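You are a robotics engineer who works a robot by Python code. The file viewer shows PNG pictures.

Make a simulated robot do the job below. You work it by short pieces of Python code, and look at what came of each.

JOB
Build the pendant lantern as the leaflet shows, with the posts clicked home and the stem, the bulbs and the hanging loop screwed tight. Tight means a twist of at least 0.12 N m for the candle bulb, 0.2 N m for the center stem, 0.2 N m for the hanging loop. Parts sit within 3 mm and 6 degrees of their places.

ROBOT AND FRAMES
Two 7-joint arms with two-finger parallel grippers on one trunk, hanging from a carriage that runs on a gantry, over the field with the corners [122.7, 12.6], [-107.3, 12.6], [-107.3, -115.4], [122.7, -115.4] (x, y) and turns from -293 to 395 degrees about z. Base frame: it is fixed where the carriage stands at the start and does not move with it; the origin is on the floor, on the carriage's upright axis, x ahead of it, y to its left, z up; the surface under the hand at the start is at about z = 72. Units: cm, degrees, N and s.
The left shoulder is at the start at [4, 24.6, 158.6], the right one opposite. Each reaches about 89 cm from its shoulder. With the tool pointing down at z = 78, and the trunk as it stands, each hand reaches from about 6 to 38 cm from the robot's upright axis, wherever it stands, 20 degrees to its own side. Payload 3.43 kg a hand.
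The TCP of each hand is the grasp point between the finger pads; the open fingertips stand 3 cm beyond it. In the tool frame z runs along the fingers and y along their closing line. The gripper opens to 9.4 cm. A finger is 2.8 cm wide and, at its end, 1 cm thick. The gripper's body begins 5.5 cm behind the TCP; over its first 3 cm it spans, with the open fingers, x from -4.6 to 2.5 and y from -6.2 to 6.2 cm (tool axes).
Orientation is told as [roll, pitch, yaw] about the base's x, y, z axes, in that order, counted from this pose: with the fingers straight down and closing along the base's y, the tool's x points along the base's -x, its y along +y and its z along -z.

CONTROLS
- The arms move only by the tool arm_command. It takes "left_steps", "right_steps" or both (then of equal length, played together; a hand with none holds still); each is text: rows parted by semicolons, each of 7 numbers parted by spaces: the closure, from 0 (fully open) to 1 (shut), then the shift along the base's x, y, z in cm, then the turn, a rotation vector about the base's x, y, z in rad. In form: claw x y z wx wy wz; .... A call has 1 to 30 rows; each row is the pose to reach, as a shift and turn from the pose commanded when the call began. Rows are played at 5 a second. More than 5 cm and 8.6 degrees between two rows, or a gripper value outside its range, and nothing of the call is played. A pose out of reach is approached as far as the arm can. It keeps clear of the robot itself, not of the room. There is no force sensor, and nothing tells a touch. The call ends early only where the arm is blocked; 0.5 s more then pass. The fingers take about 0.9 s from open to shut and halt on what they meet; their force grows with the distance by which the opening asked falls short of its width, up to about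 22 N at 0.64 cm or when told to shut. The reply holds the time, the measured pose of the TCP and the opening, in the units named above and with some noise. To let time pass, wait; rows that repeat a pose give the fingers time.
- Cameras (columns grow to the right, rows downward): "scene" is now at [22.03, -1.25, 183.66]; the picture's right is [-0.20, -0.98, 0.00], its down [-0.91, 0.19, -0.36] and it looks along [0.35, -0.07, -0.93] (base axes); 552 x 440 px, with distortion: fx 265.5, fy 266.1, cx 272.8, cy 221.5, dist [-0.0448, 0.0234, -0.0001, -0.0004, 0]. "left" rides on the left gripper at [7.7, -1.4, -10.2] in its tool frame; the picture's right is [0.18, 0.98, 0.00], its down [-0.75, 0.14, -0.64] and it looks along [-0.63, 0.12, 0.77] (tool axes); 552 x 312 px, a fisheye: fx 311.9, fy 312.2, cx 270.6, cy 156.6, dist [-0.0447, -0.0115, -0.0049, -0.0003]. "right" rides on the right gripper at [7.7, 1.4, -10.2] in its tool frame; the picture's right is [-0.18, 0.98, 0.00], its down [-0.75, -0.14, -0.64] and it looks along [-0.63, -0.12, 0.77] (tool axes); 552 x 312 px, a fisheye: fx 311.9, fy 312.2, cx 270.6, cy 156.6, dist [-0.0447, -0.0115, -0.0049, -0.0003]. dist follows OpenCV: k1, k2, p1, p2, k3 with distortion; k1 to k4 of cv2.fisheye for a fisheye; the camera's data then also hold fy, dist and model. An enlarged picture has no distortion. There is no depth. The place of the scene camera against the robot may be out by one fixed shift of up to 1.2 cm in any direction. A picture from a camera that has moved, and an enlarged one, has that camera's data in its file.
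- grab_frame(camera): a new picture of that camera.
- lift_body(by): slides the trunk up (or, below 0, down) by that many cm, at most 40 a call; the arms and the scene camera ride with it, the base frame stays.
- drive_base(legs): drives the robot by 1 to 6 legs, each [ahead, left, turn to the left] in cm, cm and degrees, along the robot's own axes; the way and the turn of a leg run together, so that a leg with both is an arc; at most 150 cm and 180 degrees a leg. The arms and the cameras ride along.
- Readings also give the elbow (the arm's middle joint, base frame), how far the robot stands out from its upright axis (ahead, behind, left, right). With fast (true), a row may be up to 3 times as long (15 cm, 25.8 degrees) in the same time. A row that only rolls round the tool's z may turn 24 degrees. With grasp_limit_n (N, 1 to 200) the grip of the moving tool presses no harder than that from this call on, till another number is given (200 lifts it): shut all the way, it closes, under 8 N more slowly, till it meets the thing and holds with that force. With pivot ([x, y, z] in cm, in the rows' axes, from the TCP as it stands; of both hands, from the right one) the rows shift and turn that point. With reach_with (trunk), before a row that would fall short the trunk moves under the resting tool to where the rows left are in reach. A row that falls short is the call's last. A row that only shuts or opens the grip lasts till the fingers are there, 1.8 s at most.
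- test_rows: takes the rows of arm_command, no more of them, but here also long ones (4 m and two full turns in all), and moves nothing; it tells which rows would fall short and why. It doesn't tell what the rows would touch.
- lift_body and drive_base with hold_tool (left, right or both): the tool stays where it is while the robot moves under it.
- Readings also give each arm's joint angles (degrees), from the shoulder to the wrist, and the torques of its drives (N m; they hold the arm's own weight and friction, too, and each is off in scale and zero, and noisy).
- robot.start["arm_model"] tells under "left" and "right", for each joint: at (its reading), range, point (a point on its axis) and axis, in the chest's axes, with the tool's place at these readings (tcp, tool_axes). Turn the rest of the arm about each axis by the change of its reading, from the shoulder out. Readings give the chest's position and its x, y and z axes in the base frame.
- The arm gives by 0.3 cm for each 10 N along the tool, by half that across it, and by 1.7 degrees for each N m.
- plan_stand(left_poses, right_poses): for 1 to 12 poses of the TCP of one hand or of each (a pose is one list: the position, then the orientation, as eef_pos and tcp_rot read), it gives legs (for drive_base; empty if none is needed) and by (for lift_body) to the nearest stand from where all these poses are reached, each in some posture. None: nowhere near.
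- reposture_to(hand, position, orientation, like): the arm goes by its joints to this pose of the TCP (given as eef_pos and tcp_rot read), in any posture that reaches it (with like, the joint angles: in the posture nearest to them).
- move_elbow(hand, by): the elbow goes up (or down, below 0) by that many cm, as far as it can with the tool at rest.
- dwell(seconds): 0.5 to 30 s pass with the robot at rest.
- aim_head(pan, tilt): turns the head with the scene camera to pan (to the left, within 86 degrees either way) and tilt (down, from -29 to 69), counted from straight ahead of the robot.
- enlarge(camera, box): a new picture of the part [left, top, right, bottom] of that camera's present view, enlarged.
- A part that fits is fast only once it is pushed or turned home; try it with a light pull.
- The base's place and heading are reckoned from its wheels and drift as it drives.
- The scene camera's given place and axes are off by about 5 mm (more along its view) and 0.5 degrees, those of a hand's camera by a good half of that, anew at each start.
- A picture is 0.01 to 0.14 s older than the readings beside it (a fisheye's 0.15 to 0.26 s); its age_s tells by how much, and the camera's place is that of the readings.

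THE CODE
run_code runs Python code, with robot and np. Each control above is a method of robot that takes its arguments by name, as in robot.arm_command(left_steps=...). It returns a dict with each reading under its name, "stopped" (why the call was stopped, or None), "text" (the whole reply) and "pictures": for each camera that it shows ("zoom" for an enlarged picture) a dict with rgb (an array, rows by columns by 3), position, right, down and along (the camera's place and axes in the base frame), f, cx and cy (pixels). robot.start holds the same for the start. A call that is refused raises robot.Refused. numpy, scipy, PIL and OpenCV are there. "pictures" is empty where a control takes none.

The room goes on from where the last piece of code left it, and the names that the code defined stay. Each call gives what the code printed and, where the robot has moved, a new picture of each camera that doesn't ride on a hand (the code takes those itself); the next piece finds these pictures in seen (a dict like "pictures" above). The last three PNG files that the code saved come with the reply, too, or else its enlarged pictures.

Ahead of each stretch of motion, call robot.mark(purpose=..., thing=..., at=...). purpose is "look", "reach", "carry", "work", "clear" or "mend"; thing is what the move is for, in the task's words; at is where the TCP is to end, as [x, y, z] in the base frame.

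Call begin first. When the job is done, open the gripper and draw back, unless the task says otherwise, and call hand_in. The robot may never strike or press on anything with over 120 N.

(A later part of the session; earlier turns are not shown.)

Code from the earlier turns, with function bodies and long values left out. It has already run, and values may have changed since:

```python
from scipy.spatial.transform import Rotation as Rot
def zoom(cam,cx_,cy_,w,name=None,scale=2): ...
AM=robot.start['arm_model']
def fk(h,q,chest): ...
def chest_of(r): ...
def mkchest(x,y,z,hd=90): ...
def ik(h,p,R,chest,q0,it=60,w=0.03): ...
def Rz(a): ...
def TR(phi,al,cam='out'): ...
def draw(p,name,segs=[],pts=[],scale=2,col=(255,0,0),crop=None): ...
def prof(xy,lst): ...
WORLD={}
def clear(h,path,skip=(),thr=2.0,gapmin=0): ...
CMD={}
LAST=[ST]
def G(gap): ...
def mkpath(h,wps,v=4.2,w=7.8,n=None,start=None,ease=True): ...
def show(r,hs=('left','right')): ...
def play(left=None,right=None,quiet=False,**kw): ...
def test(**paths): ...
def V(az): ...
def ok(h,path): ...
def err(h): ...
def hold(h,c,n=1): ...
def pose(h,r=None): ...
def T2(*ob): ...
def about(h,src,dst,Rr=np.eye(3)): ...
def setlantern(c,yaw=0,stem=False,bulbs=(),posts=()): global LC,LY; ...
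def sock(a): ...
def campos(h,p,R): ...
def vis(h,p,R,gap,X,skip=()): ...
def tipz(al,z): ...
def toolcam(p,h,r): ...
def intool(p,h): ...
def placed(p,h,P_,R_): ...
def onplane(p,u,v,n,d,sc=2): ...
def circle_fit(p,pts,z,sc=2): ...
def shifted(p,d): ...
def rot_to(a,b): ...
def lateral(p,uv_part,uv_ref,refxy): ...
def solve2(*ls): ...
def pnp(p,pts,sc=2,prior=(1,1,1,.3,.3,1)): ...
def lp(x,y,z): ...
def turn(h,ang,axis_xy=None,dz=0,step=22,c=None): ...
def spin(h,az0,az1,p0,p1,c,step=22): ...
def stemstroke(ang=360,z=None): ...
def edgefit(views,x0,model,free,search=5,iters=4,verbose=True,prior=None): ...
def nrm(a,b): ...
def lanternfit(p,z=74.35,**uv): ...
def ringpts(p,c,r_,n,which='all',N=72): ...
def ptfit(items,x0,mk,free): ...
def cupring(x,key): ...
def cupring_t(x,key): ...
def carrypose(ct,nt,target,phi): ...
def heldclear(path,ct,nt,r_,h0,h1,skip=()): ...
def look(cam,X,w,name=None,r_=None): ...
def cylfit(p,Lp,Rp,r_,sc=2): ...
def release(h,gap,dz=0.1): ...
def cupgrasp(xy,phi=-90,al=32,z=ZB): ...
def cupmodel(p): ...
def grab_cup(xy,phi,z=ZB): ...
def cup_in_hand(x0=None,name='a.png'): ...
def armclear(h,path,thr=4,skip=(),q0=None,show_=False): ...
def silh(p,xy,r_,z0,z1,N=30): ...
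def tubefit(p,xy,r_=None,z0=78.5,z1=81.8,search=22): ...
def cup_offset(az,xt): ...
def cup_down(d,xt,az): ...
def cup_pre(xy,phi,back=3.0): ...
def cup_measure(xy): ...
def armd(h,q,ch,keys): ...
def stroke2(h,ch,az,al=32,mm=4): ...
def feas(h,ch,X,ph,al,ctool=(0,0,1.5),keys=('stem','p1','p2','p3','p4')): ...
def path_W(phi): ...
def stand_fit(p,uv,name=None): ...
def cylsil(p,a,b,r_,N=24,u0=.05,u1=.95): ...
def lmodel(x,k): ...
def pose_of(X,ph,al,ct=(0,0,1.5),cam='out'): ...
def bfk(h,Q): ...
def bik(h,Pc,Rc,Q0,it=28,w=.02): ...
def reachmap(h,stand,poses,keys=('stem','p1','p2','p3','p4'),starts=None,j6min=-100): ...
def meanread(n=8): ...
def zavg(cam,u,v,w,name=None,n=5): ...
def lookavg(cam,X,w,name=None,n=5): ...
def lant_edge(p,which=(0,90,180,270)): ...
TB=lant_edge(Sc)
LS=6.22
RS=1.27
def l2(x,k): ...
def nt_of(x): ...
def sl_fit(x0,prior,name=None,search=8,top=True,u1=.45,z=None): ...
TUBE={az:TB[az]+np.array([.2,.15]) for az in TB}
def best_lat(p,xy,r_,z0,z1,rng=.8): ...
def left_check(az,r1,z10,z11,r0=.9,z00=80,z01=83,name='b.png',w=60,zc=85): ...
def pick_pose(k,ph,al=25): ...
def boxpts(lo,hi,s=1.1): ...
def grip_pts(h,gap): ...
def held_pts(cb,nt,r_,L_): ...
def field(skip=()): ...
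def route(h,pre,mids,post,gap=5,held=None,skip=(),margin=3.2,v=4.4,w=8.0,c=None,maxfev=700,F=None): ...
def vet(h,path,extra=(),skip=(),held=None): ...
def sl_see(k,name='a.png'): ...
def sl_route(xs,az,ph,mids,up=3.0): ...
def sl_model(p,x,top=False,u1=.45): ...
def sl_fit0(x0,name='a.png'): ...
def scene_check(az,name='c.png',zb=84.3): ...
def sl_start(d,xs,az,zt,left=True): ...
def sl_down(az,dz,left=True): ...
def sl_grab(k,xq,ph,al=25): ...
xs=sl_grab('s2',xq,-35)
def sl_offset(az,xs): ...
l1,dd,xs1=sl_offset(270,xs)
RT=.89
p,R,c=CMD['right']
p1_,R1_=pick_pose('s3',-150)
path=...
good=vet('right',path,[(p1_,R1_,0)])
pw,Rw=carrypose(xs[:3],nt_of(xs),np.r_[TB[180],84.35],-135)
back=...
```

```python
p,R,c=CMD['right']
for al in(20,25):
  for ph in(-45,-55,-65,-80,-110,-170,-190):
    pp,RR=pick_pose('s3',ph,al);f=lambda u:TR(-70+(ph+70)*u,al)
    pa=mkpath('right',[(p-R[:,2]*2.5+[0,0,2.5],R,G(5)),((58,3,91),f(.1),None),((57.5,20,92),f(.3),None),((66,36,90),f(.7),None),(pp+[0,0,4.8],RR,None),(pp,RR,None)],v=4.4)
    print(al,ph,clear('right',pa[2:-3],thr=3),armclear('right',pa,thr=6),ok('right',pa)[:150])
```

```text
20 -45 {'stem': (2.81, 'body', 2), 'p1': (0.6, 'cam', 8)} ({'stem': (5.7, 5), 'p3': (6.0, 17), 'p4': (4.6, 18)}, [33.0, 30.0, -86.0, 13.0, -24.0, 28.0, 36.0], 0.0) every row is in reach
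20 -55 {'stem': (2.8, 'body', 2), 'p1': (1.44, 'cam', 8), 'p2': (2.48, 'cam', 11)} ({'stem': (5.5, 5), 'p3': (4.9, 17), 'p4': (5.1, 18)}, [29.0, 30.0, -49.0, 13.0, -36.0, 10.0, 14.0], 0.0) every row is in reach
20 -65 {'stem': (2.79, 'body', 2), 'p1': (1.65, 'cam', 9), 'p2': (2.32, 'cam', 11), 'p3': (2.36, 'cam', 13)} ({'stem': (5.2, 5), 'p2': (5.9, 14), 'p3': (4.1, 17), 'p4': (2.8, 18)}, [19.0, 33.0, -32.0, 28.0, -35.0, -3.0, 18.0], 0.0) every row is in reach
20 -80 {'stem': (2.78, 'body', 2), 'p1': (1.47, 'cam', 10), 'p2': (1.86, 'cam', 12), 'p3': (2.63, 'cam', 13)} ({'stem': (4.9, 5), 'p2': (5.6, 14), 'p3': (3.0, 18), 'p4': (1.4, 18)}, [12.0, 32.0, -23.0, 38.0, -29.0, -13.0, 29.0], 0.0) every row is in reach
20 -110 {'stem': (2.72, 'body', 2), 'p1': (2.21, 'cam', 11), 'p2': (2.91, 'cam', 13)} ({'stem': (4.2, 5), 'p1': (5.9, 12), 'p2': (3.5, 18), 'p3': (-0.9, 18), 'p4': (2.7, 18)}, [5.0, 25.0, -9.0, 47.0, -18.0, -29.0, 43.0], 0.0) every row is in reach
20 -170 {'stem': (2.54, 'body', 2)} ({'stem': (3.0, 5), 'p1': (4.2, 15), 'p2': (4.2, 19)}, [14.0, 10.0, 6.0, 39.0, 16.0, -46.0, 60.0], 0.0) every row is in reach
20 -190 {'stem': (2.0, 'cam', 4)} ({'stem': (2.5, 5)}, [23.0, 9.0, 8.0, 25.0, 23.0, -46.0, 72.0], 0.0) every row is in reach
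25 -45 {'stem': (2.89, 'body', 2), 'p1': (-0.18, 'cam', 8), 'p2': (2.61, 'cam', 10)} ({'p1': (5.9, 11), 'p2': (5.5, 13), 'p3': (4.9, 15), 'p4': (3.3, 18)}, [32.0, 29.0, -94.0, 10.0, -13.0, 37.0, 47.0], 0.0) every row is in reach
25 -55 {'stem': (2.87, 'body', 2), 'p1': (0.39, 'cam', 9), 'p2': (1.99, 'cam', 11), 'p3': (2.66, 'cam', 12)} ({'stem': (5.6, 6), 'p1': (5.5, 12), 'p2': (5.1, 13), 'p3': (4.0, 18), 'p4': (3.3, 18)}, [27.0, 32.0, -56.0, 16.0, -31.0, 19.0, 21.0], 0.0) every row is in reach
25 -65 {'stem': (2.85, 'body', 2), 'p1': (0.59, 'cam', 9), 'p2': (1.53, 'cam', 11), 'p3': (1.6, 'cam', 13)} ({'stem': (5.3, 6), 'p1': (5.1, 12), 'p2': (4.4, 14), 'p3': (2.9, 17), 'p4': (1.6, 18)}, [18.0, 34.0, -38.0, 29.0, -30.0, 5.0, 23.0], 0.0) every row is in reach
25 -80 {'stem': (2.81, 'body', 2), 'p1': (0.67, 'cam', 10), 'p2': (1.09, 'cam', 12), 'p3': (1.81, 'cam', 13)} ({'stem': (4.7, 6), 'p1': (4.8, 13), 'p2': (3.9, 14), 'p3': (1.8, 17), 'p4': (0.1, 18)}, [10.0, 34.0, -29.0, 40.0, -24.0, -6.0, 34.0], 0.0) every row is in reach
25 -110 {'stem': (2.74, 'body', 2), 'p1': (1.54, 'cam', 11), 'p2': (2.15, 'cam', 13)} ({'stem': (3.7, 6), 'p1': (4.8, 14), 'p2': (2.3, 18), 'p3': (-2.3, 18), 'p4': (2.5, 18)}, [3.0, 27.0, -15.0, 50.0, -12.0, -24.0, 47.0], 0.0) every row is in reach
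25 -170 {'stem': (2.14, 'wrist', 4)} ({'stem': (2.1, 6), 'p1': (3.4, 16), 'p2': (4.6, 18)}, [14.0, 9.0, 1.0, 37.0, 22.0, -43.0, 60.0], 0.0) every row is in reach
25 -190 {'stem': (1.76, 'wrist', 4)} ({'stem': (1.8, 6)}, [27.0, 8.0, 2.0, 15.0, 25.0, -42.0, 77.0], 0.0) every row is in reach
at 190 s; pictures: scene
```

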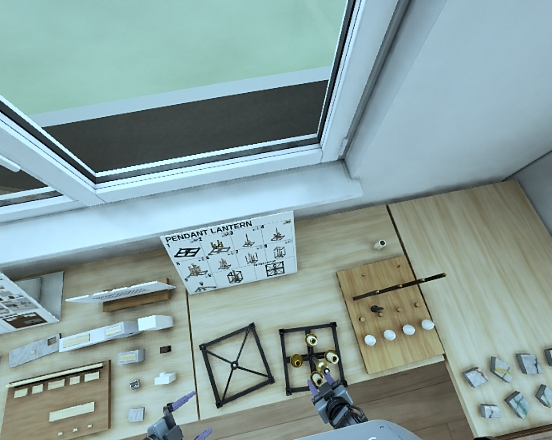

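```python
al=23;p,R,c=CMD['right'];p1_,R1_=pick_pose('s3',-178,al)
path=route('right',[(p-R[:,2]*2.5+[0,0,2.5],R,G(5))],[(59.5,4,91,-75,20),(60,21,92,-105,15),(69,36,89,-150,20)],[(p1_+[0,0,4.8],R1_,G(5))],maxfev=900,margin=4)
good=vet('right',path,[(p1_,R1_,0)])
ac=armclear('right',path+[(p1_,R1_,0)],thr=6);print(ac)
xs_=np.r_[np.array([0,0,1.5])+4.85*np.array([np.sin(np.radians(al)),0,np.cos(np.radians(al))]),al,0]
for ph in(-125,-140,-160,-180):
    pw,Rw=carrypose(xs_[:3],nt_of(xs_),np.r_[TB[180],84.35],ph)
    back=mkpath('right',[(p1_+[0,0,4],R1_,1),((64,33,91),R1_,1),((43,18,94),Rw,1),(pw+[-.5,0,1.6],Rw,1),(pw+[0,0,-7],Rw,1)],start=(p1_,R1_,1))
    print(ph,clear('right',[(a,b,G(2.5)) for a,b,_ in back[2:]],thr=3,skip=('tW','cupW')),armclear('right',back,thr=6,q0=ac[1]),ok('right',path+back)[:200])
```

```text
mids [[60.2, 5.4, 91.8, -87.5, 21.9], [61.1, 22.5, 92.8, -115.6, 18.2], [72.1, 33.9, 89.5, -148.1, 21.9]] short 0.0
18 rows {'tS': (1.42, 't1', 0), 'slS': (1.07, 't1', 0), 's3': (1.64, 't2', 17)} ({'p1': (3.2, 14)}, [8.0, 12.0, -1.0, 55.0, 22.0, -60.0, 68.0], 0.0) 
every row is in reach
({'stem': (4.6, 6), 'p1': (3.2, 14), 'p2': (5.2, 18)}, [16.0, 11.0, -1.0, 34.0, 18.0, -47.0, 72.0], 0.0)
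-125 {'stem': (1.9, 'mot', 16)} ({'p1': (5.1, 2), 'p2': (5.2, 0), 'stem': (0.9, 15)}, [14.0, 13.0, -120.0, 82.0, 42.0, -83.0, 112.0], 0.0) every row is in reach
-140 {'stem': (2.14, 'mot', 16)} ({'p1': (5.2, 2), 'p2': (5.2, 0), 'stem': (1.2, 19)}, [10.0, 13.0, -113.0, 81.0, 41.0, -86.0, 121.0], 0.0) every row is in reach
-160 {'stem': (2.72, 't2', 17)} ({'p1': (5.2, 2), 'p2': (5.2, 0), 'stem': (0.7, 19)}, [6.0, 12.0, -102.0, 79.0, 37.0, -89.0, 134.0], 0.0) every row is in reach
-180 {} ({'p1': (5.2, 2), 'p2': (5.2, 0), 'stem': (0.3, 19)}, [0.0, 11.0, -90.0, 79.0, 34.0, -90.0, 146.0], 0.0) every row is in reach
at 190 s; pictures: scene
```

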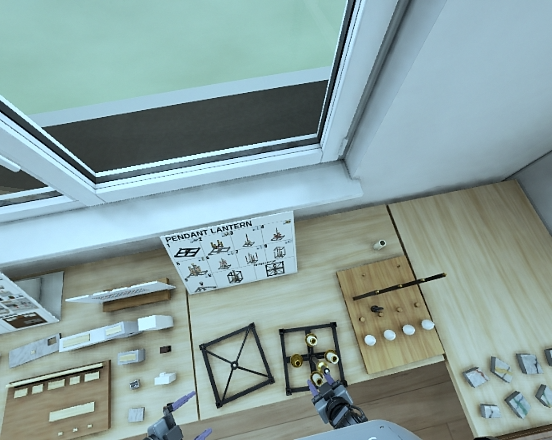

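```python
def armclear2(h,path,ch,q0,thr=6,skip=(),show_=False):
    q=np.array(q0,float);out={};W_={k:v for k,v in WORLD.items() if k not in skip and v[:,2].max()>80};mm=99;em=0
    for i,(p,R,c) in enumerate(path):
        q,e,m,pts=ik(h,p,R,ch,q,it=10,w=0.004);mm=min(mm,m);em=max(em,e)
        _,_,pts,axs=fk(h,q,ch)
        sp=[(pts[5]+axs[5]*s,4.3) for s in(-3,0,3)]+[(pts[4]+axs[4]*s,4.6) for s in(-2.5,0,2.5)]+[(pts[3]+(pts[4]-pts[3])*u,4.5) for u in np.linspace(0,.9,8)]
        for k,v in W_.items():
            d=min(np.linalg.norm(v-o,axis=1).min()-r_ for o,r_ in sp)
            if d<thr and(k not in out or d<out[k][0]):out[k]=(round(float(d),1),i)
        if show_:print(i,q.round(),round(e,2),pts[3].round())
    return out,q.round().tolist(),round(float(em),2),round(float(mm))
ch0=chest_of(LAST[0])
for dy in(-12.5,-16,-20):
 for mid in((56,33,91),(44,29,93)):
  leg1=mkpath('right',[(p1_+[0,0,4],R1_,1),((68,35,88),R1_,1),(mid,TR(-160,al),1)],start=(p1_,R1_,1))
  a1=armclear2('right',leg1,ch0,ac[1]);ch1=(ch0[0]+[0,dy,0],ch0[1]);st=(np.array(mid)+[0,dy,0],TR(-160,al),1)
  for ph in(-130,-150,-175):
    pw,Rw=carrypose(xs_[:3],nt_of(xs_),np.r_[TB[180],84.35],ph)
    leg2=mkpath('right',([((43,13,94),Rw,1)] if mid[0]>50 else [])+[(pw+[-.5,0,1.6],Rw,1),(pw+[0,0,-7],Rw,1)],start=st)
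    print(dy,mid,ph,a1[0],armclear2('right',[st]+leg2,ch1,a1[1]))
```

```text
-12.5 (56, 33, 91) -130 {'p1': (4.7, 2), 'p2': (5.2, 0)} ({'stem': (0.6, 1)}, [7.0, 14.0, -91.0, 78.0, 45.0, -75.0, 88.0], 0.0, 20)
-12.5 (56, 33, 91) -150 {'p1': (4.7, 2), 'p2': (5.2, 0)} ({'stem': (0.8, 1)}, [5.0, 9.0, -85.0, 73.0, 49.0, -80.0, 97.0], 0.0, 13)
-12.5 (56, 33, 91) -175 {'p1': (4.7, 2), 'p2': (5.2, 0)} ({'stem': (0.8, 0)}, [4.0, 4.0, -77.0, 69.0, 47.0, -86.0, 114.0], 0.0, 7)
-12.5 (44, 29, 93) -130 {'p1': (4.7, 2), 'p2': (5.2, 0)} ({'stem': (3.5, 2)}, [8.0, 14.0, -92.0, 78.0, 42.0, -76.0, 91.0], 0.0, 16)
-12.5 (44, 29, 93) -150 {'p1': (4.7, 2), 'p2': (5.2, 0)} ({'stem': (3.8, 1)}, [6.0, 9.0, -86.0, 73.0, 48.0, -81.0, 97.0], 0.0, 13)
-12.5 (44, 29, 93) -175 {'p1': (4.7, 2), 'p2': (5.2, 0)} ({'stem': (3.9, 1)}, [4.0, 4.0, -76.0, 68.0, 49.0, -86.0, 112.0], 0.0, 9)
-16 (56, 33, 91) -130 {'p1': (4.7, 2), 'p2': (5.2, 0)} ({'stem': (-2.1, 0)}, [7.0, 12.0, -84.0, 76.0, 42.0, -73.0, 83.0], 0.0, 23)
-16 (56, 33, 91) -150 {'p1': (4.7, 2), 'p2': (5.2, 0)} ({'stem': (-2.1, 0)}, [5.0, 6.0, -79.0, 70.0, 48.0, -78.0, 91.0], 0.0, 15)
-16 (56, 33, 91) -175 {'p1': (4.7, 2), 'p2': (5.2, 0)} ({'stem': (-2.1, 0)}, [5.0, 1.0, -71.0, 65.0, 48.0, -84.0, 108.0], 0.0, 8)
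-16 (44, 29, 93) -130 {'p1': (4.7, 2), 'p2': (5.2, 0)} ({'stem': (4.2, 1)}, [7.0, 13.0, -85.0, 76.0, 40.0, -74.0, 86.0], 0.0, 16)
-16 (44, 29, 93) -150 {'p1': (4.7, 2), 'p2': (5.2, 0)} ({'stem': (4.3, 0)}, [6.0, 7.0, -80.0, 70.0, 47.0, -79.0, 93.0], 0.0, 15)
-16 (44, 29, 93) -175 {'p1': (4.7, 2), 'p2': (5.2, 0)} ({'stem': (4.3, 0)}, [5.0, 1.0, -71.0, 64.0, 50.0, -84.0, 106.0], 0.0, 9)
-20 (56, 33, 91) -130 {'p1': (4.7, 2), 'p2': (5.2, 0)} ({'stem': (-2.3, 0)}, [6.0, 10.0, -77.0, 73.0, 40.0, -71.0, 79.0], 0.0, 23)
-20 (56, 33, 91) -150 {'p1': (4.7, 2), 'p2': (5.2, 0)} ({'stem': (-2.3, 0)}, [6.0, 4.0, -73.0, 66.0, 46.0, -76.0, 88.0], 0.0, 17)
-20 (56, 33, 91) -175 {'p1': (4.7, 2), 'p2': (5.2, 0)} ({'stem': (-2.3, 0)}, [7.0, -2.0, -66.0, 60.0, 46.0, -82.0, 105.0], 0.0, 10)
-20 (44, 29, 93) -130 {'p1': (4.7, 2), 'p2': (5.2, 0)} ({'stem': (4.7, 7)}, [7.0, 10.0, -78.0, 73.0, 38.0, -71.0, 81.0], 0.0, 16)
-20 (44, 29, 93) -150 {'p1': (4.7, 2), 'p2': (5.2, 0)} ({'stem': (5.3, 0)}, [7.0, 4.0, -73.0, 67.0, 45.0, -76.0, 89.0], 0.0, 16)
-20 (44, 29, 93) -175 {'p1': (4.7, 2), 'p2': (5.2, 0)} ({'stem': (5.3, 0)}, [7.0, -2.0, -65.0, 60.0, 47.0, -82.0, 104.0], 0.0, 11)
at 190 s; pictures: none, as the robot has not moved
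```

```python
def nullsweep(h,p,R,ch,q0,keys=('stem','p1')):
    q,e,m,_=ik(h,p,R,ch,q0,it=30,w=.004);out=[]
    for sg in(-1,1):
        qq=q.copy()
        for k in range(9):
            _,_,pts,axs=fk(h,qq,ch);P_=fk(h,qq,ch)[0]
            out.append((sg*k,round(pts[3][2]),round(armd(h,qq,ch,keys),1),round(np.min(np.minimum(qq-np.array(AM[h]['range'])[:,0],np.array(AM[h]['range'])[:,1]-qq))),qq.round().astype(int).tolist()))
            J=np.r_[np.cross(axs,P_-pts).T/30,axs.T];n=np.linalg.svd(J)[2][-1];n*=np.sign(n[1])*sg
            qq=qq+n*12
            for _ in range(4):
                P_,R_,pts,axs=fk(h,qq,ch);J=np.r_[np.cross(axs,P_-pts).T/30,axs.T];qq=qq+np.degrees(np.linalg.pinv(J)@np.r_[(p-P_)/30,Rot.from_matrix(R@R_.T).as_rotvec()])
    return [o for o in sorted(out)[::2] if o[3]>0]
pw,Rw=carrypose(xs_[:3],nt_of(xs_),np.r_[TB[180],77.2],-140)
for st in[(38.4,-3.5,151.2),(38.4,-3.5,157),(38.4,-16,151.2),(38.4,-16,156),(30,-16,151.2),(30,-10,154)]:
    print(st)
    for o in nullsweep('right',pw,Rw,mkchest(*st,89.6),[7,14,-85,78,45,-75,88]):print('   ',o)
```

```text
(38.4, -3.5, 151.2)
    (-8, 121, np.float64(5.3), 10, [-28, -3, -58, 73, 70, -39, 48])
    (-6, 119, np.float64(5.1), 9, [-20, 2, -73, 72, 75, -51, 58])
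    (-4, 118, np.float64(5.1), 8, [-11, 6, -87, 71, 76, -64, 68])
    (-2, 117, np.float64(5.1), 11, [-2, 8, -101, 72, 73, -74, 81])
    (0, 117, np.float64(3.5), 22, [4, 10, -109, 75, 62, -82, 98])
    (1, 117, np.float64(2.6), 24, [7, 11, -111, 77, 55, -84, 106])
    (3, 118, np.float64(1.0), 26, [10, 13, -113, 81, 39, -86, 122])
    (5, 118, np.float64(-0.2), 27, [13, 14, -112, 83, 21, -87, 138])
    (7, 118, np.float64(-1.2), 18, [14, 14, -110, 84, 3, -87, 154])
(38.4, -3.5, 157)
    (-6, 126, np.float64(5.1), 7, [-23, -6, -55, 57, 60, -35, 61])
    (-4, 124, np.float64(5.1), 12, [-17, -1, -70, 57, 60, -47, 73])
    (-2, 123, np.float64(5.2), 16, [-10, 3, -84, 58, 57, -58, 87])
    (0, 123, np.float64(5.5), 19, [-4, 6, -95, 61, 49, -67, 102])
    (1, 123, np.float64(4.5), 20, [-1, 7, -99, 62, 43, -70, 110])
    (3, 123, np.float64(2.5), 22, [5, 9, -105, 65, 29, -75, 127])
    (5, 123, np.float64(0.5), 22, [9, 9, -108, 67, 14, -77, 144])
    (7, 123, np.float64(0.5), 22, [9, 9, -108, 67, 14, -77, 144])
(38.4, -16, 151.2)
    (-8, 119, np.float64(5.6), 2, [-19, -11, -43, 70, 65, -40, 36])
    (-6, 118, np.float64(5.3), 9, [-13, -4, -57, 70, 67, -52, 47])
    (-4, 117, np.float64(5.1), 15, [-6, 2, -71, 70, 66, -63, 60])
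    (-2, 117, np.float64(5.1), 20, [1, 7, -82, 72, 59, -72, 76])
    (0, 118, np.float64(5.3), 24, [6, 11, -89, 75, 47, -78, 92])
    (1, 118, np.float64(5.5), 25, [8, 12, -91, 77, 39, -79, 101])
    (3, 118, np.float64(3.4), 27, [12, 14, -92, 79, 23, -81, 118])
    (5, 119, np.float64(1.3), 28, [14, 15, -93, 80, 6, -82, 134])
    (7, 119, np.float64(1.3), 28, [14, 15, -93, 80, 6, -82, 134])
(38.4, -16, 156)
    (-6, 124, np.float64(5.3), 2, [-14, -11, -45, 57, 56, -39, 50])
    (-4, 123, np.float64(5.1), 9, [-9, -4, -59, 57, 55, -50, 63])
    (-2, 122, np.float64(5.1), 14, [-4, 1, -71, 59, 49, -60, 78])
    (0, 122, np.float64(5.3), 19, [2, 6, -81, 62, 40, -67, 95])
    (1, 122, np.float64(5.6), 20, [5, 7, -84, 64, 34, -70, 103])
    (3, 123, np.float64(3.5), 23, [10, 10, -90, 66, 19, -73, 120])
    (5, 123, np.float64(1.3), 23, [14, 10, -93, 67, 4, -74, 137])
    (7, 123, np.float64(1.3), 23, [14, 10, -93, 67, 4, -74, 137])
(30, -16, 151.2)
    (-8, 120, np.float64(5.8), 9, [-26, -4, -34, 83, 57, -41, 32])
    (-6, 119, np.float64(5.4), 18, [-20, 5, -48, 82, 60, -50, 44])
    (-4, 118, np.float64(5.1), 24, [-12, 13, -61, 82, 60, -60, 58])
    (-2, 118, np.float64(5.1), 29, [-5, 19, -74, 83, 55, -68, 73])
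    (0, 119, np.float64(5.2), 36, [2, 23, -83, 85, 45, -73, 90])
    (1, 119, np.float64(5.5), 38, [5, 25, -86, 86, 39, -75, 99])
    (3, 120, np.float64(3.9), 38, [10, 27, -90, 88, 24, -77, 116])
    (5, 121, np.float64(1.6), 37, [14, 28, -92, 89, 7, -78, 133])
    (7, 121, np.float64(1.6), 37, [14, 28, -92, 89, 7, -78, 133])
(30, -10, 154)
    (-8, 124, np.float64(5.5), 9, [-31, -4, -34, 79, 53, -33, 39])
    (-6, 122, np.float64(5.2), 18, [-25, 5, -48, 78, 57, -43, 51])
    (-4, 121, np.float64(5.1), 25, [-17, 12, -62, 77, 58, -53, 63])
    (-2, 121, np.float64(5.1), 28, [-9, 18, -76, 78, 56, -62, 78])
    (0, 121, np.float64(5.3), 35, [-1, 22, -88, 80, 48, -69, 93])
    (1, 122, np.float64(5.6), 36, [2, 23, -92, 81, 43, -71, 102])
    (3, 122, np.float64(3.6), 38, [8, 25, -99, 83, 30, -75, 119])
    (5, 123, np.float64(1.3), 36, [14, 25, -103, 84, 15, -76, 136])
    (7, 123, np.float64(1.3), 36, [14, 25, -103, 84, 15, -76, 136])
at 190 s; pictures: none, as the robot has not moved
```

```python
BU={'b1':(70.4,5.96),'b2':(77.62,6.12),'b3':(84.85,6.22),'b4':(91.96,6.4)}
alb=32
for st in[(38.4,-16,151.2),(34,-16,151.2),(30,-14,151.2),(34,-12,154)]:
    print(st)
    its=[(k,ph) for k in BU for ph in range(-170,30,20)];ps=[pose_of(np.r_[BU[k],76.1],ph,alb,(0,0,1.6)) for k,ph in its]
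    m,Q=reachmap('right',st+(89.6,),ps)
    for k in BU: print('  ',k,[(ph,int(mm)) for (kk,ph),mm in zip(its,m) if kk==k and mm>5])
    ch=mkchest(*st,89.6)
    for az,q0 in((0,[-20,45,-55,100,0,-10,0]),(90,[17,40,-74,102,-60,-31,-12]),(180,[6,11,-89,75,47,-78,110]),(270,[-26,20,-56,82,36,-21,22])):
        X=np.r_[sock(az),85.7];mid=az+LY+(0 if az!=90 else -30);o=[]
        p_,R_=pose_of(X,mid,alb,(0,0,1.6));qm,e,m_,_=ik('right',p_,R_,ch,q0,it=40,w=.004)
        for sg in(-1,1):
            q=qm;ph=mid
            while abs(ph-az-LY)<=80:
                q,e,m_,_=ik('right',*pose_of(X,ph,alb,(0,0,1.6)),ch,q,it=10,w=.004);o.append((round(ph-az-LY),round(m_) if e<.2 else -1,round(armd('right',q,ch,('stem','p1')),1)));ph+=10*sg
        print('  ','ENWS'[az//90],[(a,b,float(c_)) for a,b,c_ in sorted(set(o)) if a%20==0])
```

```text
(38.4, -16, 151.2)
   b1 [(-170, 33), (-150, 47), (-130, 47), (-110, 49), (-90, 55), (-70, 60), (-50, 63), (-30, 58), (-10, 56), (10, 46)]
   b2 [(-170, 33), (-150, 53), (-130, 54), (-110, 55), (-90, 58), (-70, 62), (-50, 62), (-30, 56), (-10, 48), (10, 40)]
   b3 [(-170, 36), (-150, 53), (-130, 58), (-110, 57), (-90, 59), (-70, 57), (-50, 51), (-30, 43), (-10, 35), (10, 20)]
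   b4 [(-170, 39), (-150, 51), (-130, 58), (-110, 57), (-90, 51), (-70, 44), (-50, 31)]
   E [(-80, 33, 8.1), (-60, 36, 9.7), (-40, 42, 10.8), (-20, 43, 11.5), (0, 47, 10.8), (20, 40, 7.7), (40, 27, 6.0), (60, 17, 5.1), (80, 12, 7.0)]
   N [(-80, 41, 7.0), (-60, 29, 5.2), (-40, 19, 6.4), (-20, 13, 10.0), (0, 11, 10.2), (20, 12, 9.9), (40, 11, 9.2), (60, 6, 8.0), (80, 4, 6.3)]
   W [(-80, 6, 1.8), (-60, 9, 2.4), (-40, 10, 3.0), (-20, 10, 3.6), (0, 12, 4.1), (20, 15, 4.4), (40, 19, 4.4), (60, 25, 4.1), (80, 20, 2.8)]
   S [(-60, 2, 9.3), (-40, 10, 10.5), (-20, 17, 11.2), (0, 28, 11.3), (20, 33, 10.9), (40, 37, 10.0), (60, 41, 8.7), (80, 42, 7.1)]
(34, -16, 151.2)
   b1 [(-170, 33), (-150, 51), (-130, 52), (-110, 53), (-90, 57), (-70, 62), (-50, 65), (-30, 59), (-10, 54), (10, 45)]
   b2 [(-170, 34), (-150, 54), (-130, 58), (-110, 57), (-90, 59), (-70, 61), (-50, 56), (-30, 50), (-10, 39), (10, 28)]
   b3 [(-170, 38), (-150, 51), (-130, 58), (-110, 58), (-90, 56), (-70, 50), (-50, 40), (-30, 29), (-10, 7)]
   b4 [(-170, 41), (-150, 50), (-130, 55), (-110, 50), (-90, 43), (-70, 29)]
   E [(-80, 31, 8.2), (-60, 35, 9.7), (-40, 41, 10.8), (-20, 44, 11.5), (0, 48, 10.8), (20, 40, 7.6), (40, 27, 5.9), (60, 17, 5.6), (80, 12, 7.1)]
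   N [(-80, 41, 7.3), (-60, 29, 5.7), (-40, 19, 6.8), (-20, 13, 9.9), (0, 11, 10.1), (20, 12, 9.9), (40, 13, 9.2), (60, 12, 8.0), (80, 10, 6.3)]
   W [(-80, 10, 2.0), (-60, 9, 2.7), (-40, 9, 3.3), (-20, 10, 3.8), (0, 12, 4.3), (20, 16, 4.5), (40, 20, 4.5), (60, 26, 3.9), (80, 15, 2.5)]
   S [(-60, 6, 9.4), (-40, 13, 10.6), (-20, 23, 11.1), (0, 29, 11.1), (20, 31, 10.7), (40, 36, 9.8), (60, 40, 8.5), (80, 42, 7.1)]
(30, -14, 151.2)
   b1 [(-170, 33), (-150, 54), (-130, 53), (-110, 53), (-90, 56), (-70, 60), (-50, 62), (-30, 56), (-10, 49), (10, 41)]
   b2 [(-170, 37), (-150, 53), (-130, 56), (-110, 55), (-90, 57), (-70, 56), (-50, 50), (-30, 42), (-10, 34), (10, 20)]
   b3 [(-170, 40), (-150, 50), (-130, 56), (-110, 56), (-90, 49), (-70, 42), (-50, 27)]
   b4 [(-170, 43), (-150, 49), (-130, 49), (-110, 43), (-90, 30)]
   E [(-80, 28, 8.2), (-60, 32, 9.7), (-40, 38, 10.8), (-20, 45, 11.5), (0, 48, 10.7), (20, 42, 7.6), (40, 29, 5.8), (60, 19, 5.9), (80, 12, 7.0)]
   N [(-80, 42, 7.2), (-60, 29, 6.1), (-40, 19, 6.8), (-20, 13, 9.8), (0, 11, 10.0), (20, 12, 9.8), (40, 13, 9.2), (60, 14, 8.1), (80, 12, 6.4)]
   W [(-80, 10, 2.3), (-60, 9, 3.0), (-40, 9, 3.4), (-20, 10, 3.8), (0, 13, 4.2), (20, 17, 4.3), (40, 21, 4.2), (60, 22, 3.5), (80, 6, 1.9)]
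   S [(-60, 10, 9.4), (-40, 18, 10.5), (-20, 25, 10.9), (0, 26, 10.9), (20, 28, 10.5), (40, 32, 9.7), (60, 39, 8.5), (80, 42, 7.1)]
(34, -12, 154)
   b1 [(-170, 34), (-150, 47), (-130, 48), (-110, 49), (-90, 53), (-70, 58), (-50, 57), (-30, 54), (-10, 47), (10, 40)]
   b2 [(-170, 35), (-150, 52), (-130, 54), (-110, 54), (-90, 56), (-70, 52), (-50, 48), (-30, 40), (-10, 33), (10, 21)]
   b3 [(-170, 37), (-150, 52), (-130, 56), (-110, 52), (-90, 45), (-70, 40), (-50, 27)]
   b4 [(-170, 40), (-150, 49), (-130, 46), (-110, 40), (-90, 29)]
   E [(-80, 28, 8.2), (-60, 32, 9.7), (-40, 38, 10.8), (-20, 47, 11.5), (0, 52, 10.7), (20, 46, 7.5), (40, 33, 5.7), (60, 23, 5.6), (80, 15, 6.5)]
   N [(-80, 45, 7.1), (-60, 33, 5.6), (-40, 23, 6.4), (-20, 15, 9.6), (0, 12, 10.0), (20, 11, 9.7), (40, 12, 9.1), (60, 13, 8.0), (80, 10, 6.3)]
   W [(-80, 8, 3.7), (-60, 12, 4.3), (-40, 15, 4.6), (-20, 15, 4.9), (0, 17, 5.1), (20, 20, 5.2), (40, 23, 5.0), (60, 24, 4.6), (80, 10, 3.4)]
   S [(-60, 8, 8.9), (-40, 13, 10.3), (-20, 22, 10.9), (0, 28, 10.9), (20, 30, 10.6), (40, 34, 9.8), (60, 41, 8.6), (80, 47, 7.2)]
at 190 s; pictures: none, as the robot has not moved
```

```python
robot.mark(purpose='reach',thing='white sleeve',at=list(p1_))
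k=9
play(right=path)
print(armclear2('right',[CMD['right'],(p1_,R1_,0)],chest_of(LAST[0]),LAST[0]['right_joint angles']))
xq=sl_see('s3')
```

```text
["right joints allow a turn about the tool's z of: [240.0, -360.0]"]
r t 193.6 pos [84.75, 37.8, 83.2] err [-0.08 -0.31  0.02] [-0.01  0.2   0.1 ] gap 4.99 q [7.3, 12.1, -1.1, 55.8, 21.6, -60.1, 68.1] tau [7.41, 4.49, 1.57, 8.46, 0.58, 0.06, -0.12]
({'p1': (5.3, 1), 'p2': (5.2, 1)}, [16.0, 11.0, -2.0, 34.0, 18.0, -48.0, 73.0], 0.0, 24)
fit [85.71, 38.098, 71.951] med 0.22 n 156
vs scene [0.3  0.41]
at 194 s; pictures: scene, a.png
```

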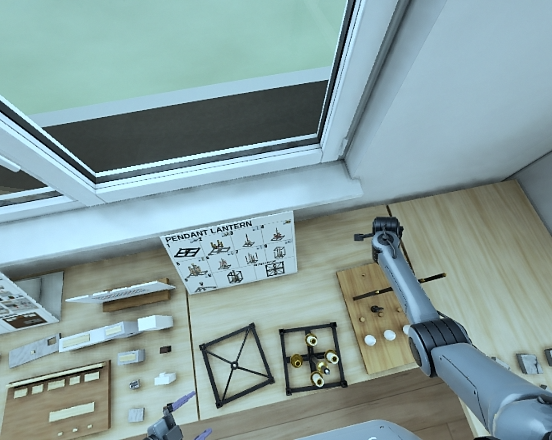

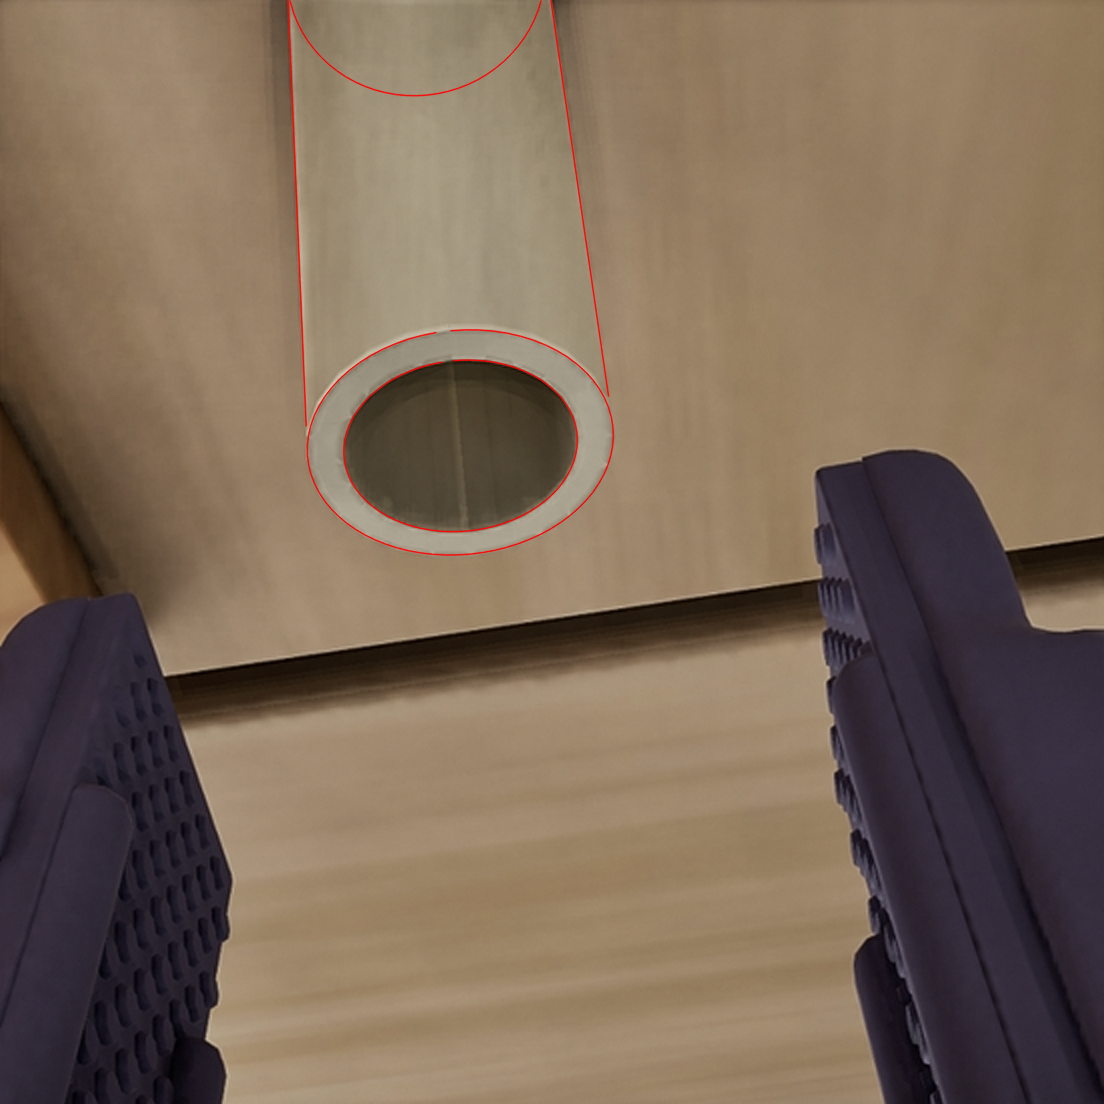

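```python
xs=sl_grab('s3',xq,-178,23)
p,R,c=CMD['right'];hp=held_pts(xs[:3],nt_of(xs),RS,LS)
leg1=route('right',[(p+[0,0,3],R,1)],[(72,36,87,-175,23),(57,30,93,-165,23)],[((46,26,94.5),TR(-155,23),1)],gap=2.5,held=hp,margin=4)
ch0=chest_of(LAST[0]);a1=armclear2('right',leg1,ch0,LAST[0]['right_joint angles']);print(a1,clear('right',leg1,thr=4),ok('right',leg1))
dv=np.array([-4.4,-11.5,0])
for u in(0,.33,.66,1):
    st=(leg1[-1][0]+dv*u,leg1[-1][1],1);print(u,armclear2('right',[st],(ch0[0]+dv*u,ch0[1]),a1[1],thr=9)[0],clear('right',[st],thr=6))
pw,Rw=carrypose(xs[:3],nt_of(xs),np.r_[TB[180],84.35],-138)
leg2=mkpath('right',[(pw+[-.3,0,1.6],Rw,1),(pw,Rw,1),(pw+[0,0,-7],Rw,1)],start=st);print(armclear2('right',leg2,(ch0[0]+dv,ch0[1]),a1[1]),clear('right',leg2,thr=3))
```

```text
{'p1': (5.3, 2), 'p2': (5.0, 2)}
["right joints allow a turn about the tool's z of: [240.0, -360.0]"]
["right joints allow a turn about the tool's z of: [240.0, -360.0]"]
r t 196.8 pos [85.12, 37.88, 78.32] err [-0.   -0.2   0.14] [ 0.  -0.  -0.1] gap 2.51 q [15.9, 11.0, -0.8, 34.5, 18.2, -47.4, 71.9] tau [8.41, 4.13, 1.57, 6.89, 0.59, 0.08, -0.04]
fit [2.131, 0.043, 5.91, 23.062, 0.079] med 0.23 n 127
mids [[72.1, 34.1, 85.6, -170.3, 23.0], [59.0, 30.0, 90.1, -162.7, 23.0]] short 0.0
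({'p1': (2.7, 2), 'p2': (5.0, 0)}, [23.0, 16.0, -92.0, 90.0, 65.0, -103.0, 87.0], 0.0, 12) {} every row is in reach
0 {'stem': (8.8, 0)} {}
0.33 {'stem': (6.5, 0)} {}
0.66 {'stem': (5.2, 0)} {}
1 {'stem': (5.3, 0)} {}
({'stem': (4.9, 4)}, [5.0, 19.0, -89.0, 82.0, 48.0, -76.0, 90.0], 0.0, 12) {'stem': (1.52, 'mot', 3), 'tW': (-0.73, 'f2', 5), 'cupW': (2.62, 't2', 5)}
at 197 s; pictures: scene, a.png
```

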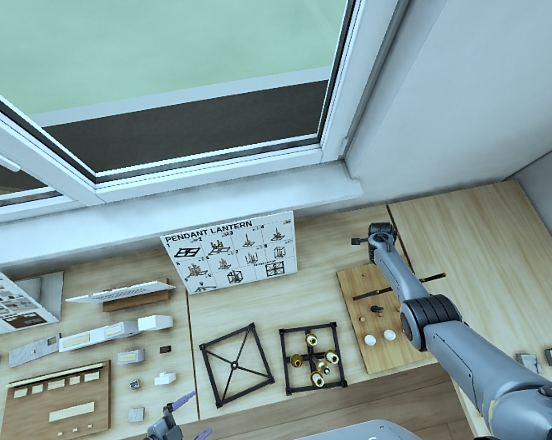

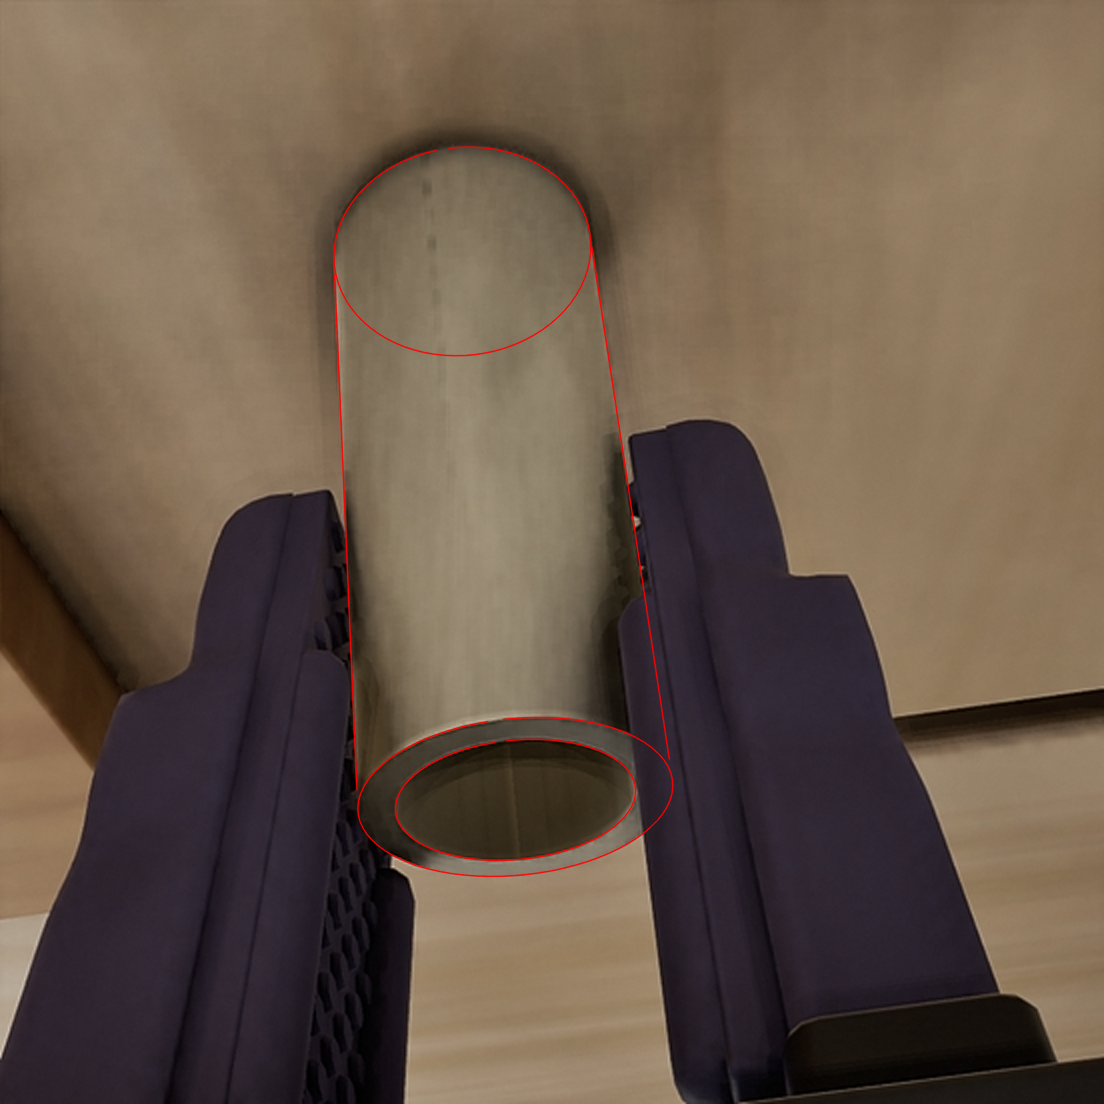

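```python
leg1=mkpath('right',[(p+[0,0,3],R,1),((80,37.7,87),TR(-176,22),1),((62,33,91),TR(-165,20),1),((45,26,93.5),TR(-148,22),1)],v=4.4)
a1=armclear2('right',leg1,ch0,LAST[0]['right_joint angles']);cl=clear('right',leg1,thr=4);t=ok('right',leg1);print(a1,cl,t)
ride=[armclear2('right',[(leg1[-1][0]+dv*u,leg1[-1][1],1)],(ch0[0]+dv*u,ch0[1]),a1[1],thr=9)[0] for u in(0,.33,.66,1)];print(ride)
if 'every row' in t and min(v[0] for v in a1[0].values())>3.5 and not cl:
    robot.mark(purpose='carry',thing='white sleeve',at=[43.2,4.8,83.3])
    r0=play(right=leg1)
    q=r0['right_joint angles'];ride=[armclear2('right',[(leg1[-1][0]+dv*u,leg1[-1][1],1)],(ch0[0]+dv*u,ch0[1]),q,thr=9)[0].get('stem',(9,))[0] for u in(0,.33,.66,1)];print(ride)
    if min(ride)>3:
        r=robot.drive_base(legs=[[-11.5,4.4,0]],hold_tool='left');print(r['text'])
```

```text
({'p1': (5.4, 0), 'p2': (5.0, 0)}, [18.0, 17.0, -86.0, 92.0, 50.0, -96.0, 90.0], 0.0, 19) {} every row is in reach
[{'stem': (8.2, 0)}, {'stem': (5.8, 0)}, {'stem': (4.7, 0)}, {'stem': (5.1, 0)}]
["right joints allow a turn about the tool's z of: [100.0, -360.0]"]
r t 199.9 pos [44.88, 25.8, 93.75] err [-0.12 -0.2   0.25] [ 0.21  0.37 -0.15] gap 2.51 q [18.2, 16.0, -87.5, 91.3, 55.6, -96.7, 86.2] tau [5.04, -2.16, 3.53, 8.22, 0.29, 0.08, -0.1]
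[8.0, 5.7, 4.6, 5.1]
time: 203.0
left_eef_pos: [12.04, -0.82, 89.89]
left_tcp_rot: [-0.2, -41.9, 19.8]
left_finger_gap: 9.27
left_joint angles: [-13.0, 63.1, -65.8, 103.4, -0.3, 1.3, 13.0]
left_joint torques: [1.39, 7.32, 0.52, 4.22, 0.22, 0.63, 0.08]
left_elbow: [-19.69, -13.34, 133.64]
right_eef_pos: [40.28, 14.62, 93.7]
right_tcp_rot: [0.4, -21.8, 31.4]
right_finger_gap: 2.51
right_joint angles: [18.3, 15.9, -87.5, 91.3, 55.6, -96.7, 86.2]
right_joint torques: [4.84, -2.45, 3.56, 7.48, 0.31, -0.14, -0.08]
right_elbow: [64.83, -0.68, 119.38]
trunk travel left (down, up): [-66.5, 11.6]
robot x, y, heading: [33.87, -14.74, 89.6]
stands out: [33.6, 9.4, 61.3, 37.2]
chest position: [33.8, -15.15, 151.2]
chest axes: [[0.0094, 1.0, 0.0002], [-1.0, 0.0094, 0.0], [0.0, -0.0002, 1.0]]
head pan, tilt: [-11.8, 68.8]
at 203 s; pictures: scene
```

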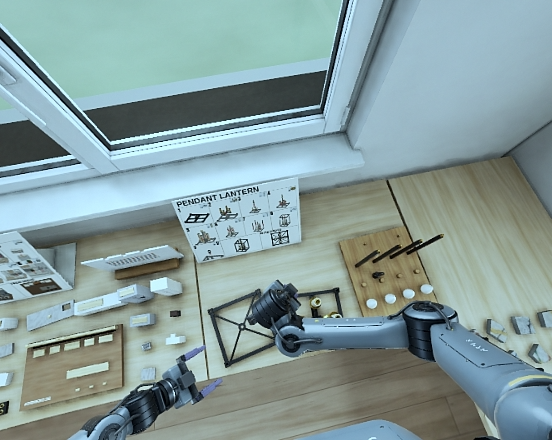

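```python
CMD['right'][0]=CMD['right'][0]+np.array([-4.5,-11.4,0]);CMD['right'][1]=Rz(-.18)@CMD['right'][1];LAST[0]=r
TUBE[180]=TB[180]+np.array([.15,.3])
pw,Rw=carrypose(xs[:3],nt_of(xs),np.r_[TUBE[180],84.4],-142)
path=mkpath('right',[((41.3,7,93),Rw,1),(pw+[-.2,0,1.2],Rw,1),(pw,Rw,1)],v=3.5)
good=vet('right',path,[(pw+[0,0,-7],Rw,1)],held=(xs[:3],nt_of(xs),RS,0,LS))
assert good
play(right=path)
l1,dd,xs1=sl_offset(180,xs)
l2_=left_check(180,RS,84.6,86.5)
print(solve2(l1,l2_))
```

```text
5 rows {'stem': (1.59, 'mot', 4)} ({}, [18.0, 23.0, -103.0, 97.0, 53.0, -92.0, 98.0], 0.0) (0.85, 'tW', 2)
every row is in reach
["right joints allow a turn about the tool's z of: [90.0, -360.0]"]
r t 204.4 pos [43.72, 4.83, 90.77] err [-0.02 -0.4   0.1 ] [-0.    0.33 -0.48] gap 2.51 q [18.8, 22.7, -105.4, 97.4, 58.1, -92.9, 95.8] tau [3.22, -0.78, 3.05, 8.21, 0.39, -0.11, -0.1]
fit [2.184, 0.053, 5.846, 23.236, 0.084] med 0.24 n 136
fit [43.946, 5.881] med 0.27 n 55
bottom [43.93  5.45 84.44] tube [43.95  5.88] need [0.02 0.43] lat [-0.55  0.84] 0.349 up [0. 0. 1.]
left: need along [-0.27  0.96] 0.42 (tube off 0.18 )
[0.05 0.45]
at 204 s; pictures: scene, a.png, b.png
```

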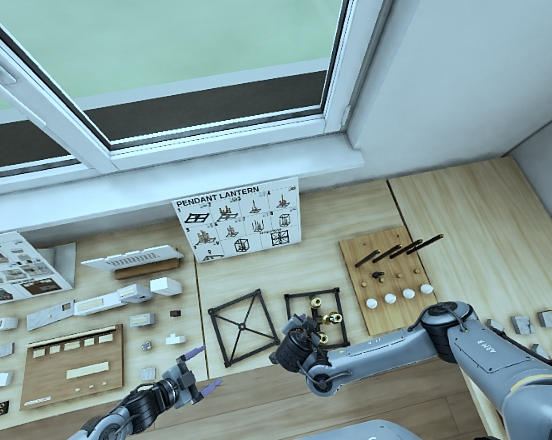

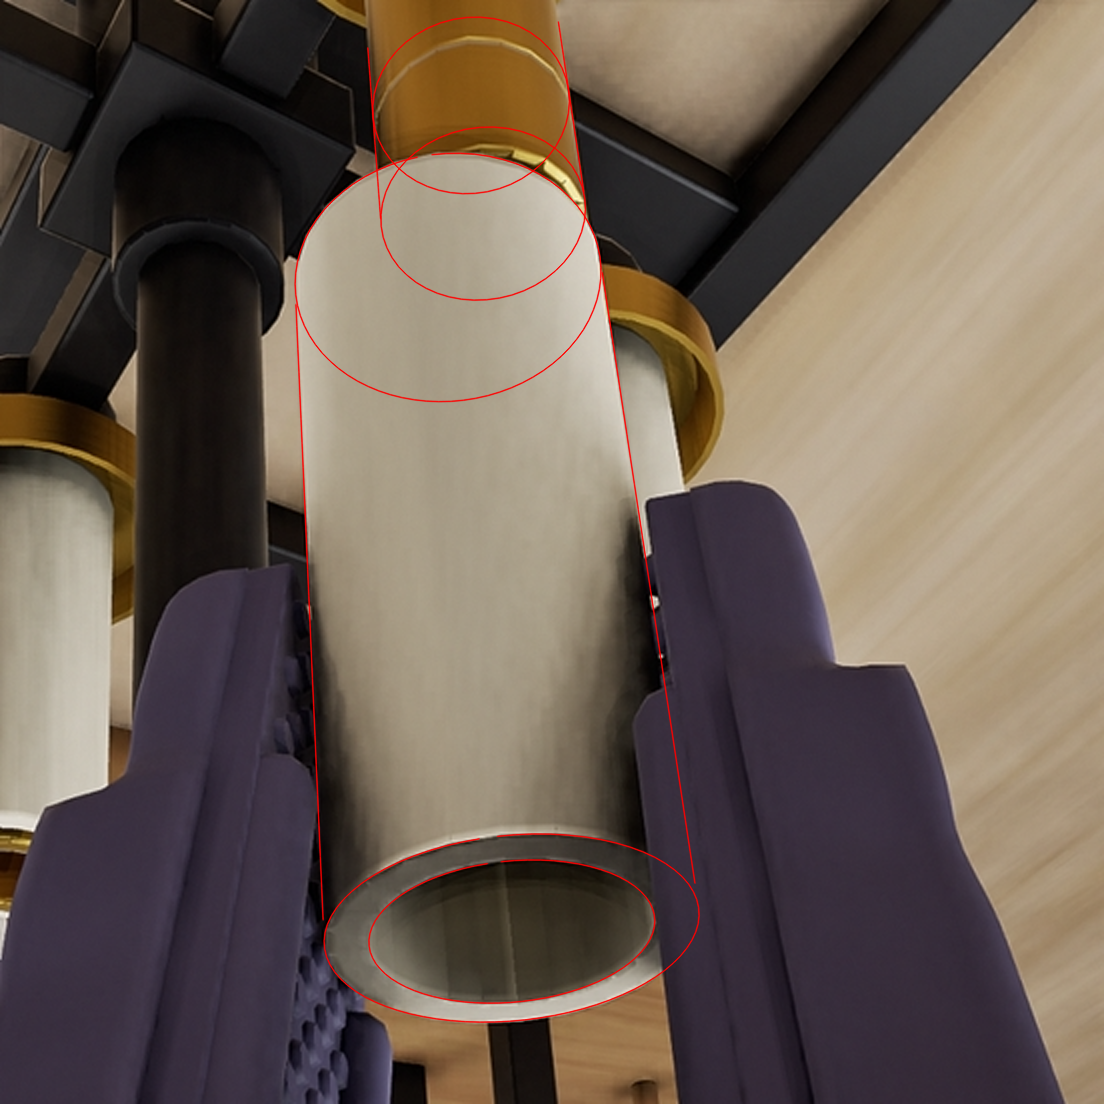

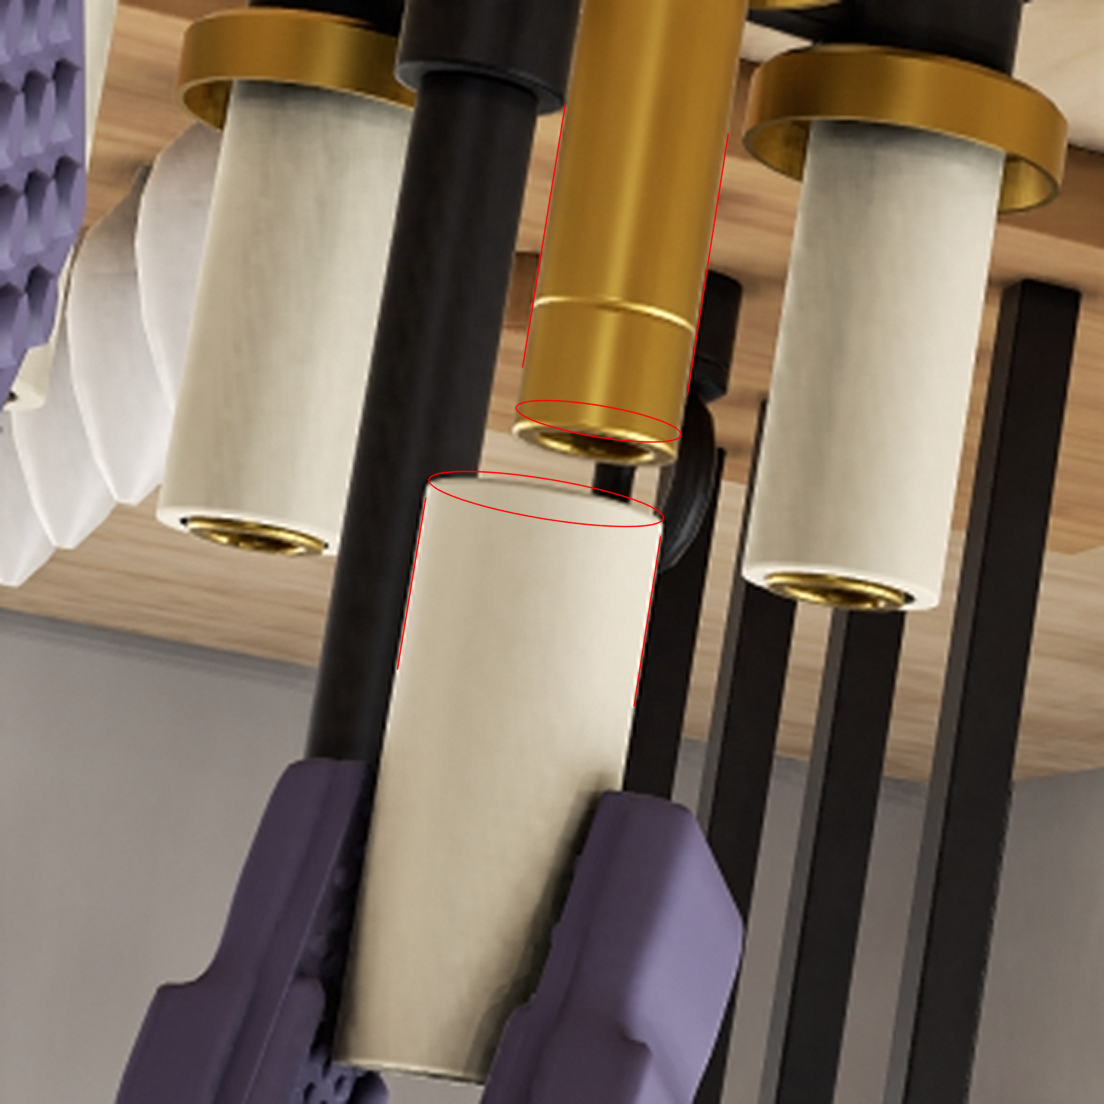

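```python
good=sl_start(np.array([.03,.42]),xs1,180,83.63)
if good:
    print(armclear2('right',[CMD['right'],(CMD['right'][0]+[0,0,-5.5],CMD['right'][1],1)],chest_of(LAST[0]),LAST[0]['right_joint angles']))
    sl_down(180,5.55)
```

```text
["right joints allow a turn about the tool's z of: [100.0, -360.0]"]
r t 205.4 pos [43.68, 5.29, 89.51] err [-0.09 -0.36  0.2 ] [-0.08  0.27 -0.52] gap 2.51 q [15.3, 22.1, -100.7, 94.3, 56.7, -89.7, 93.5] tau [3.42, -1.32, 2.64, 7.96, 0.42, 0.09, -0.01]
fit [2.184, 0.053, 5.847, 23.247, 0.065] med 0.23 n 137
entered 0.19557356301459095
({'stem': (4.7, 1)}, [4.0, 18.0, -86.0, 81.0, 49.0, -76.0, 90.0], 0.0, 26)
["right joints allow a turn about the tool's z of: [140.0, -360.0]"]
r t 206.8 pos [43.85, 5.28, 83.89] err [ 0.08 -0.37  0.13] [0.08 0.52 0.09] gap 2.53 q [4.5, 18.5, -86.8, 82.5, 48.1, -76.6, 91.8] tau [3.26, -0.95, 2.97, 7.48, 0.65, 0.75, 0.02]
["right joints allow a turn about the tool's z of: [140.0, -360.0]"]
at 208 s; pictures: scene, a.png, b.png, c.png
```

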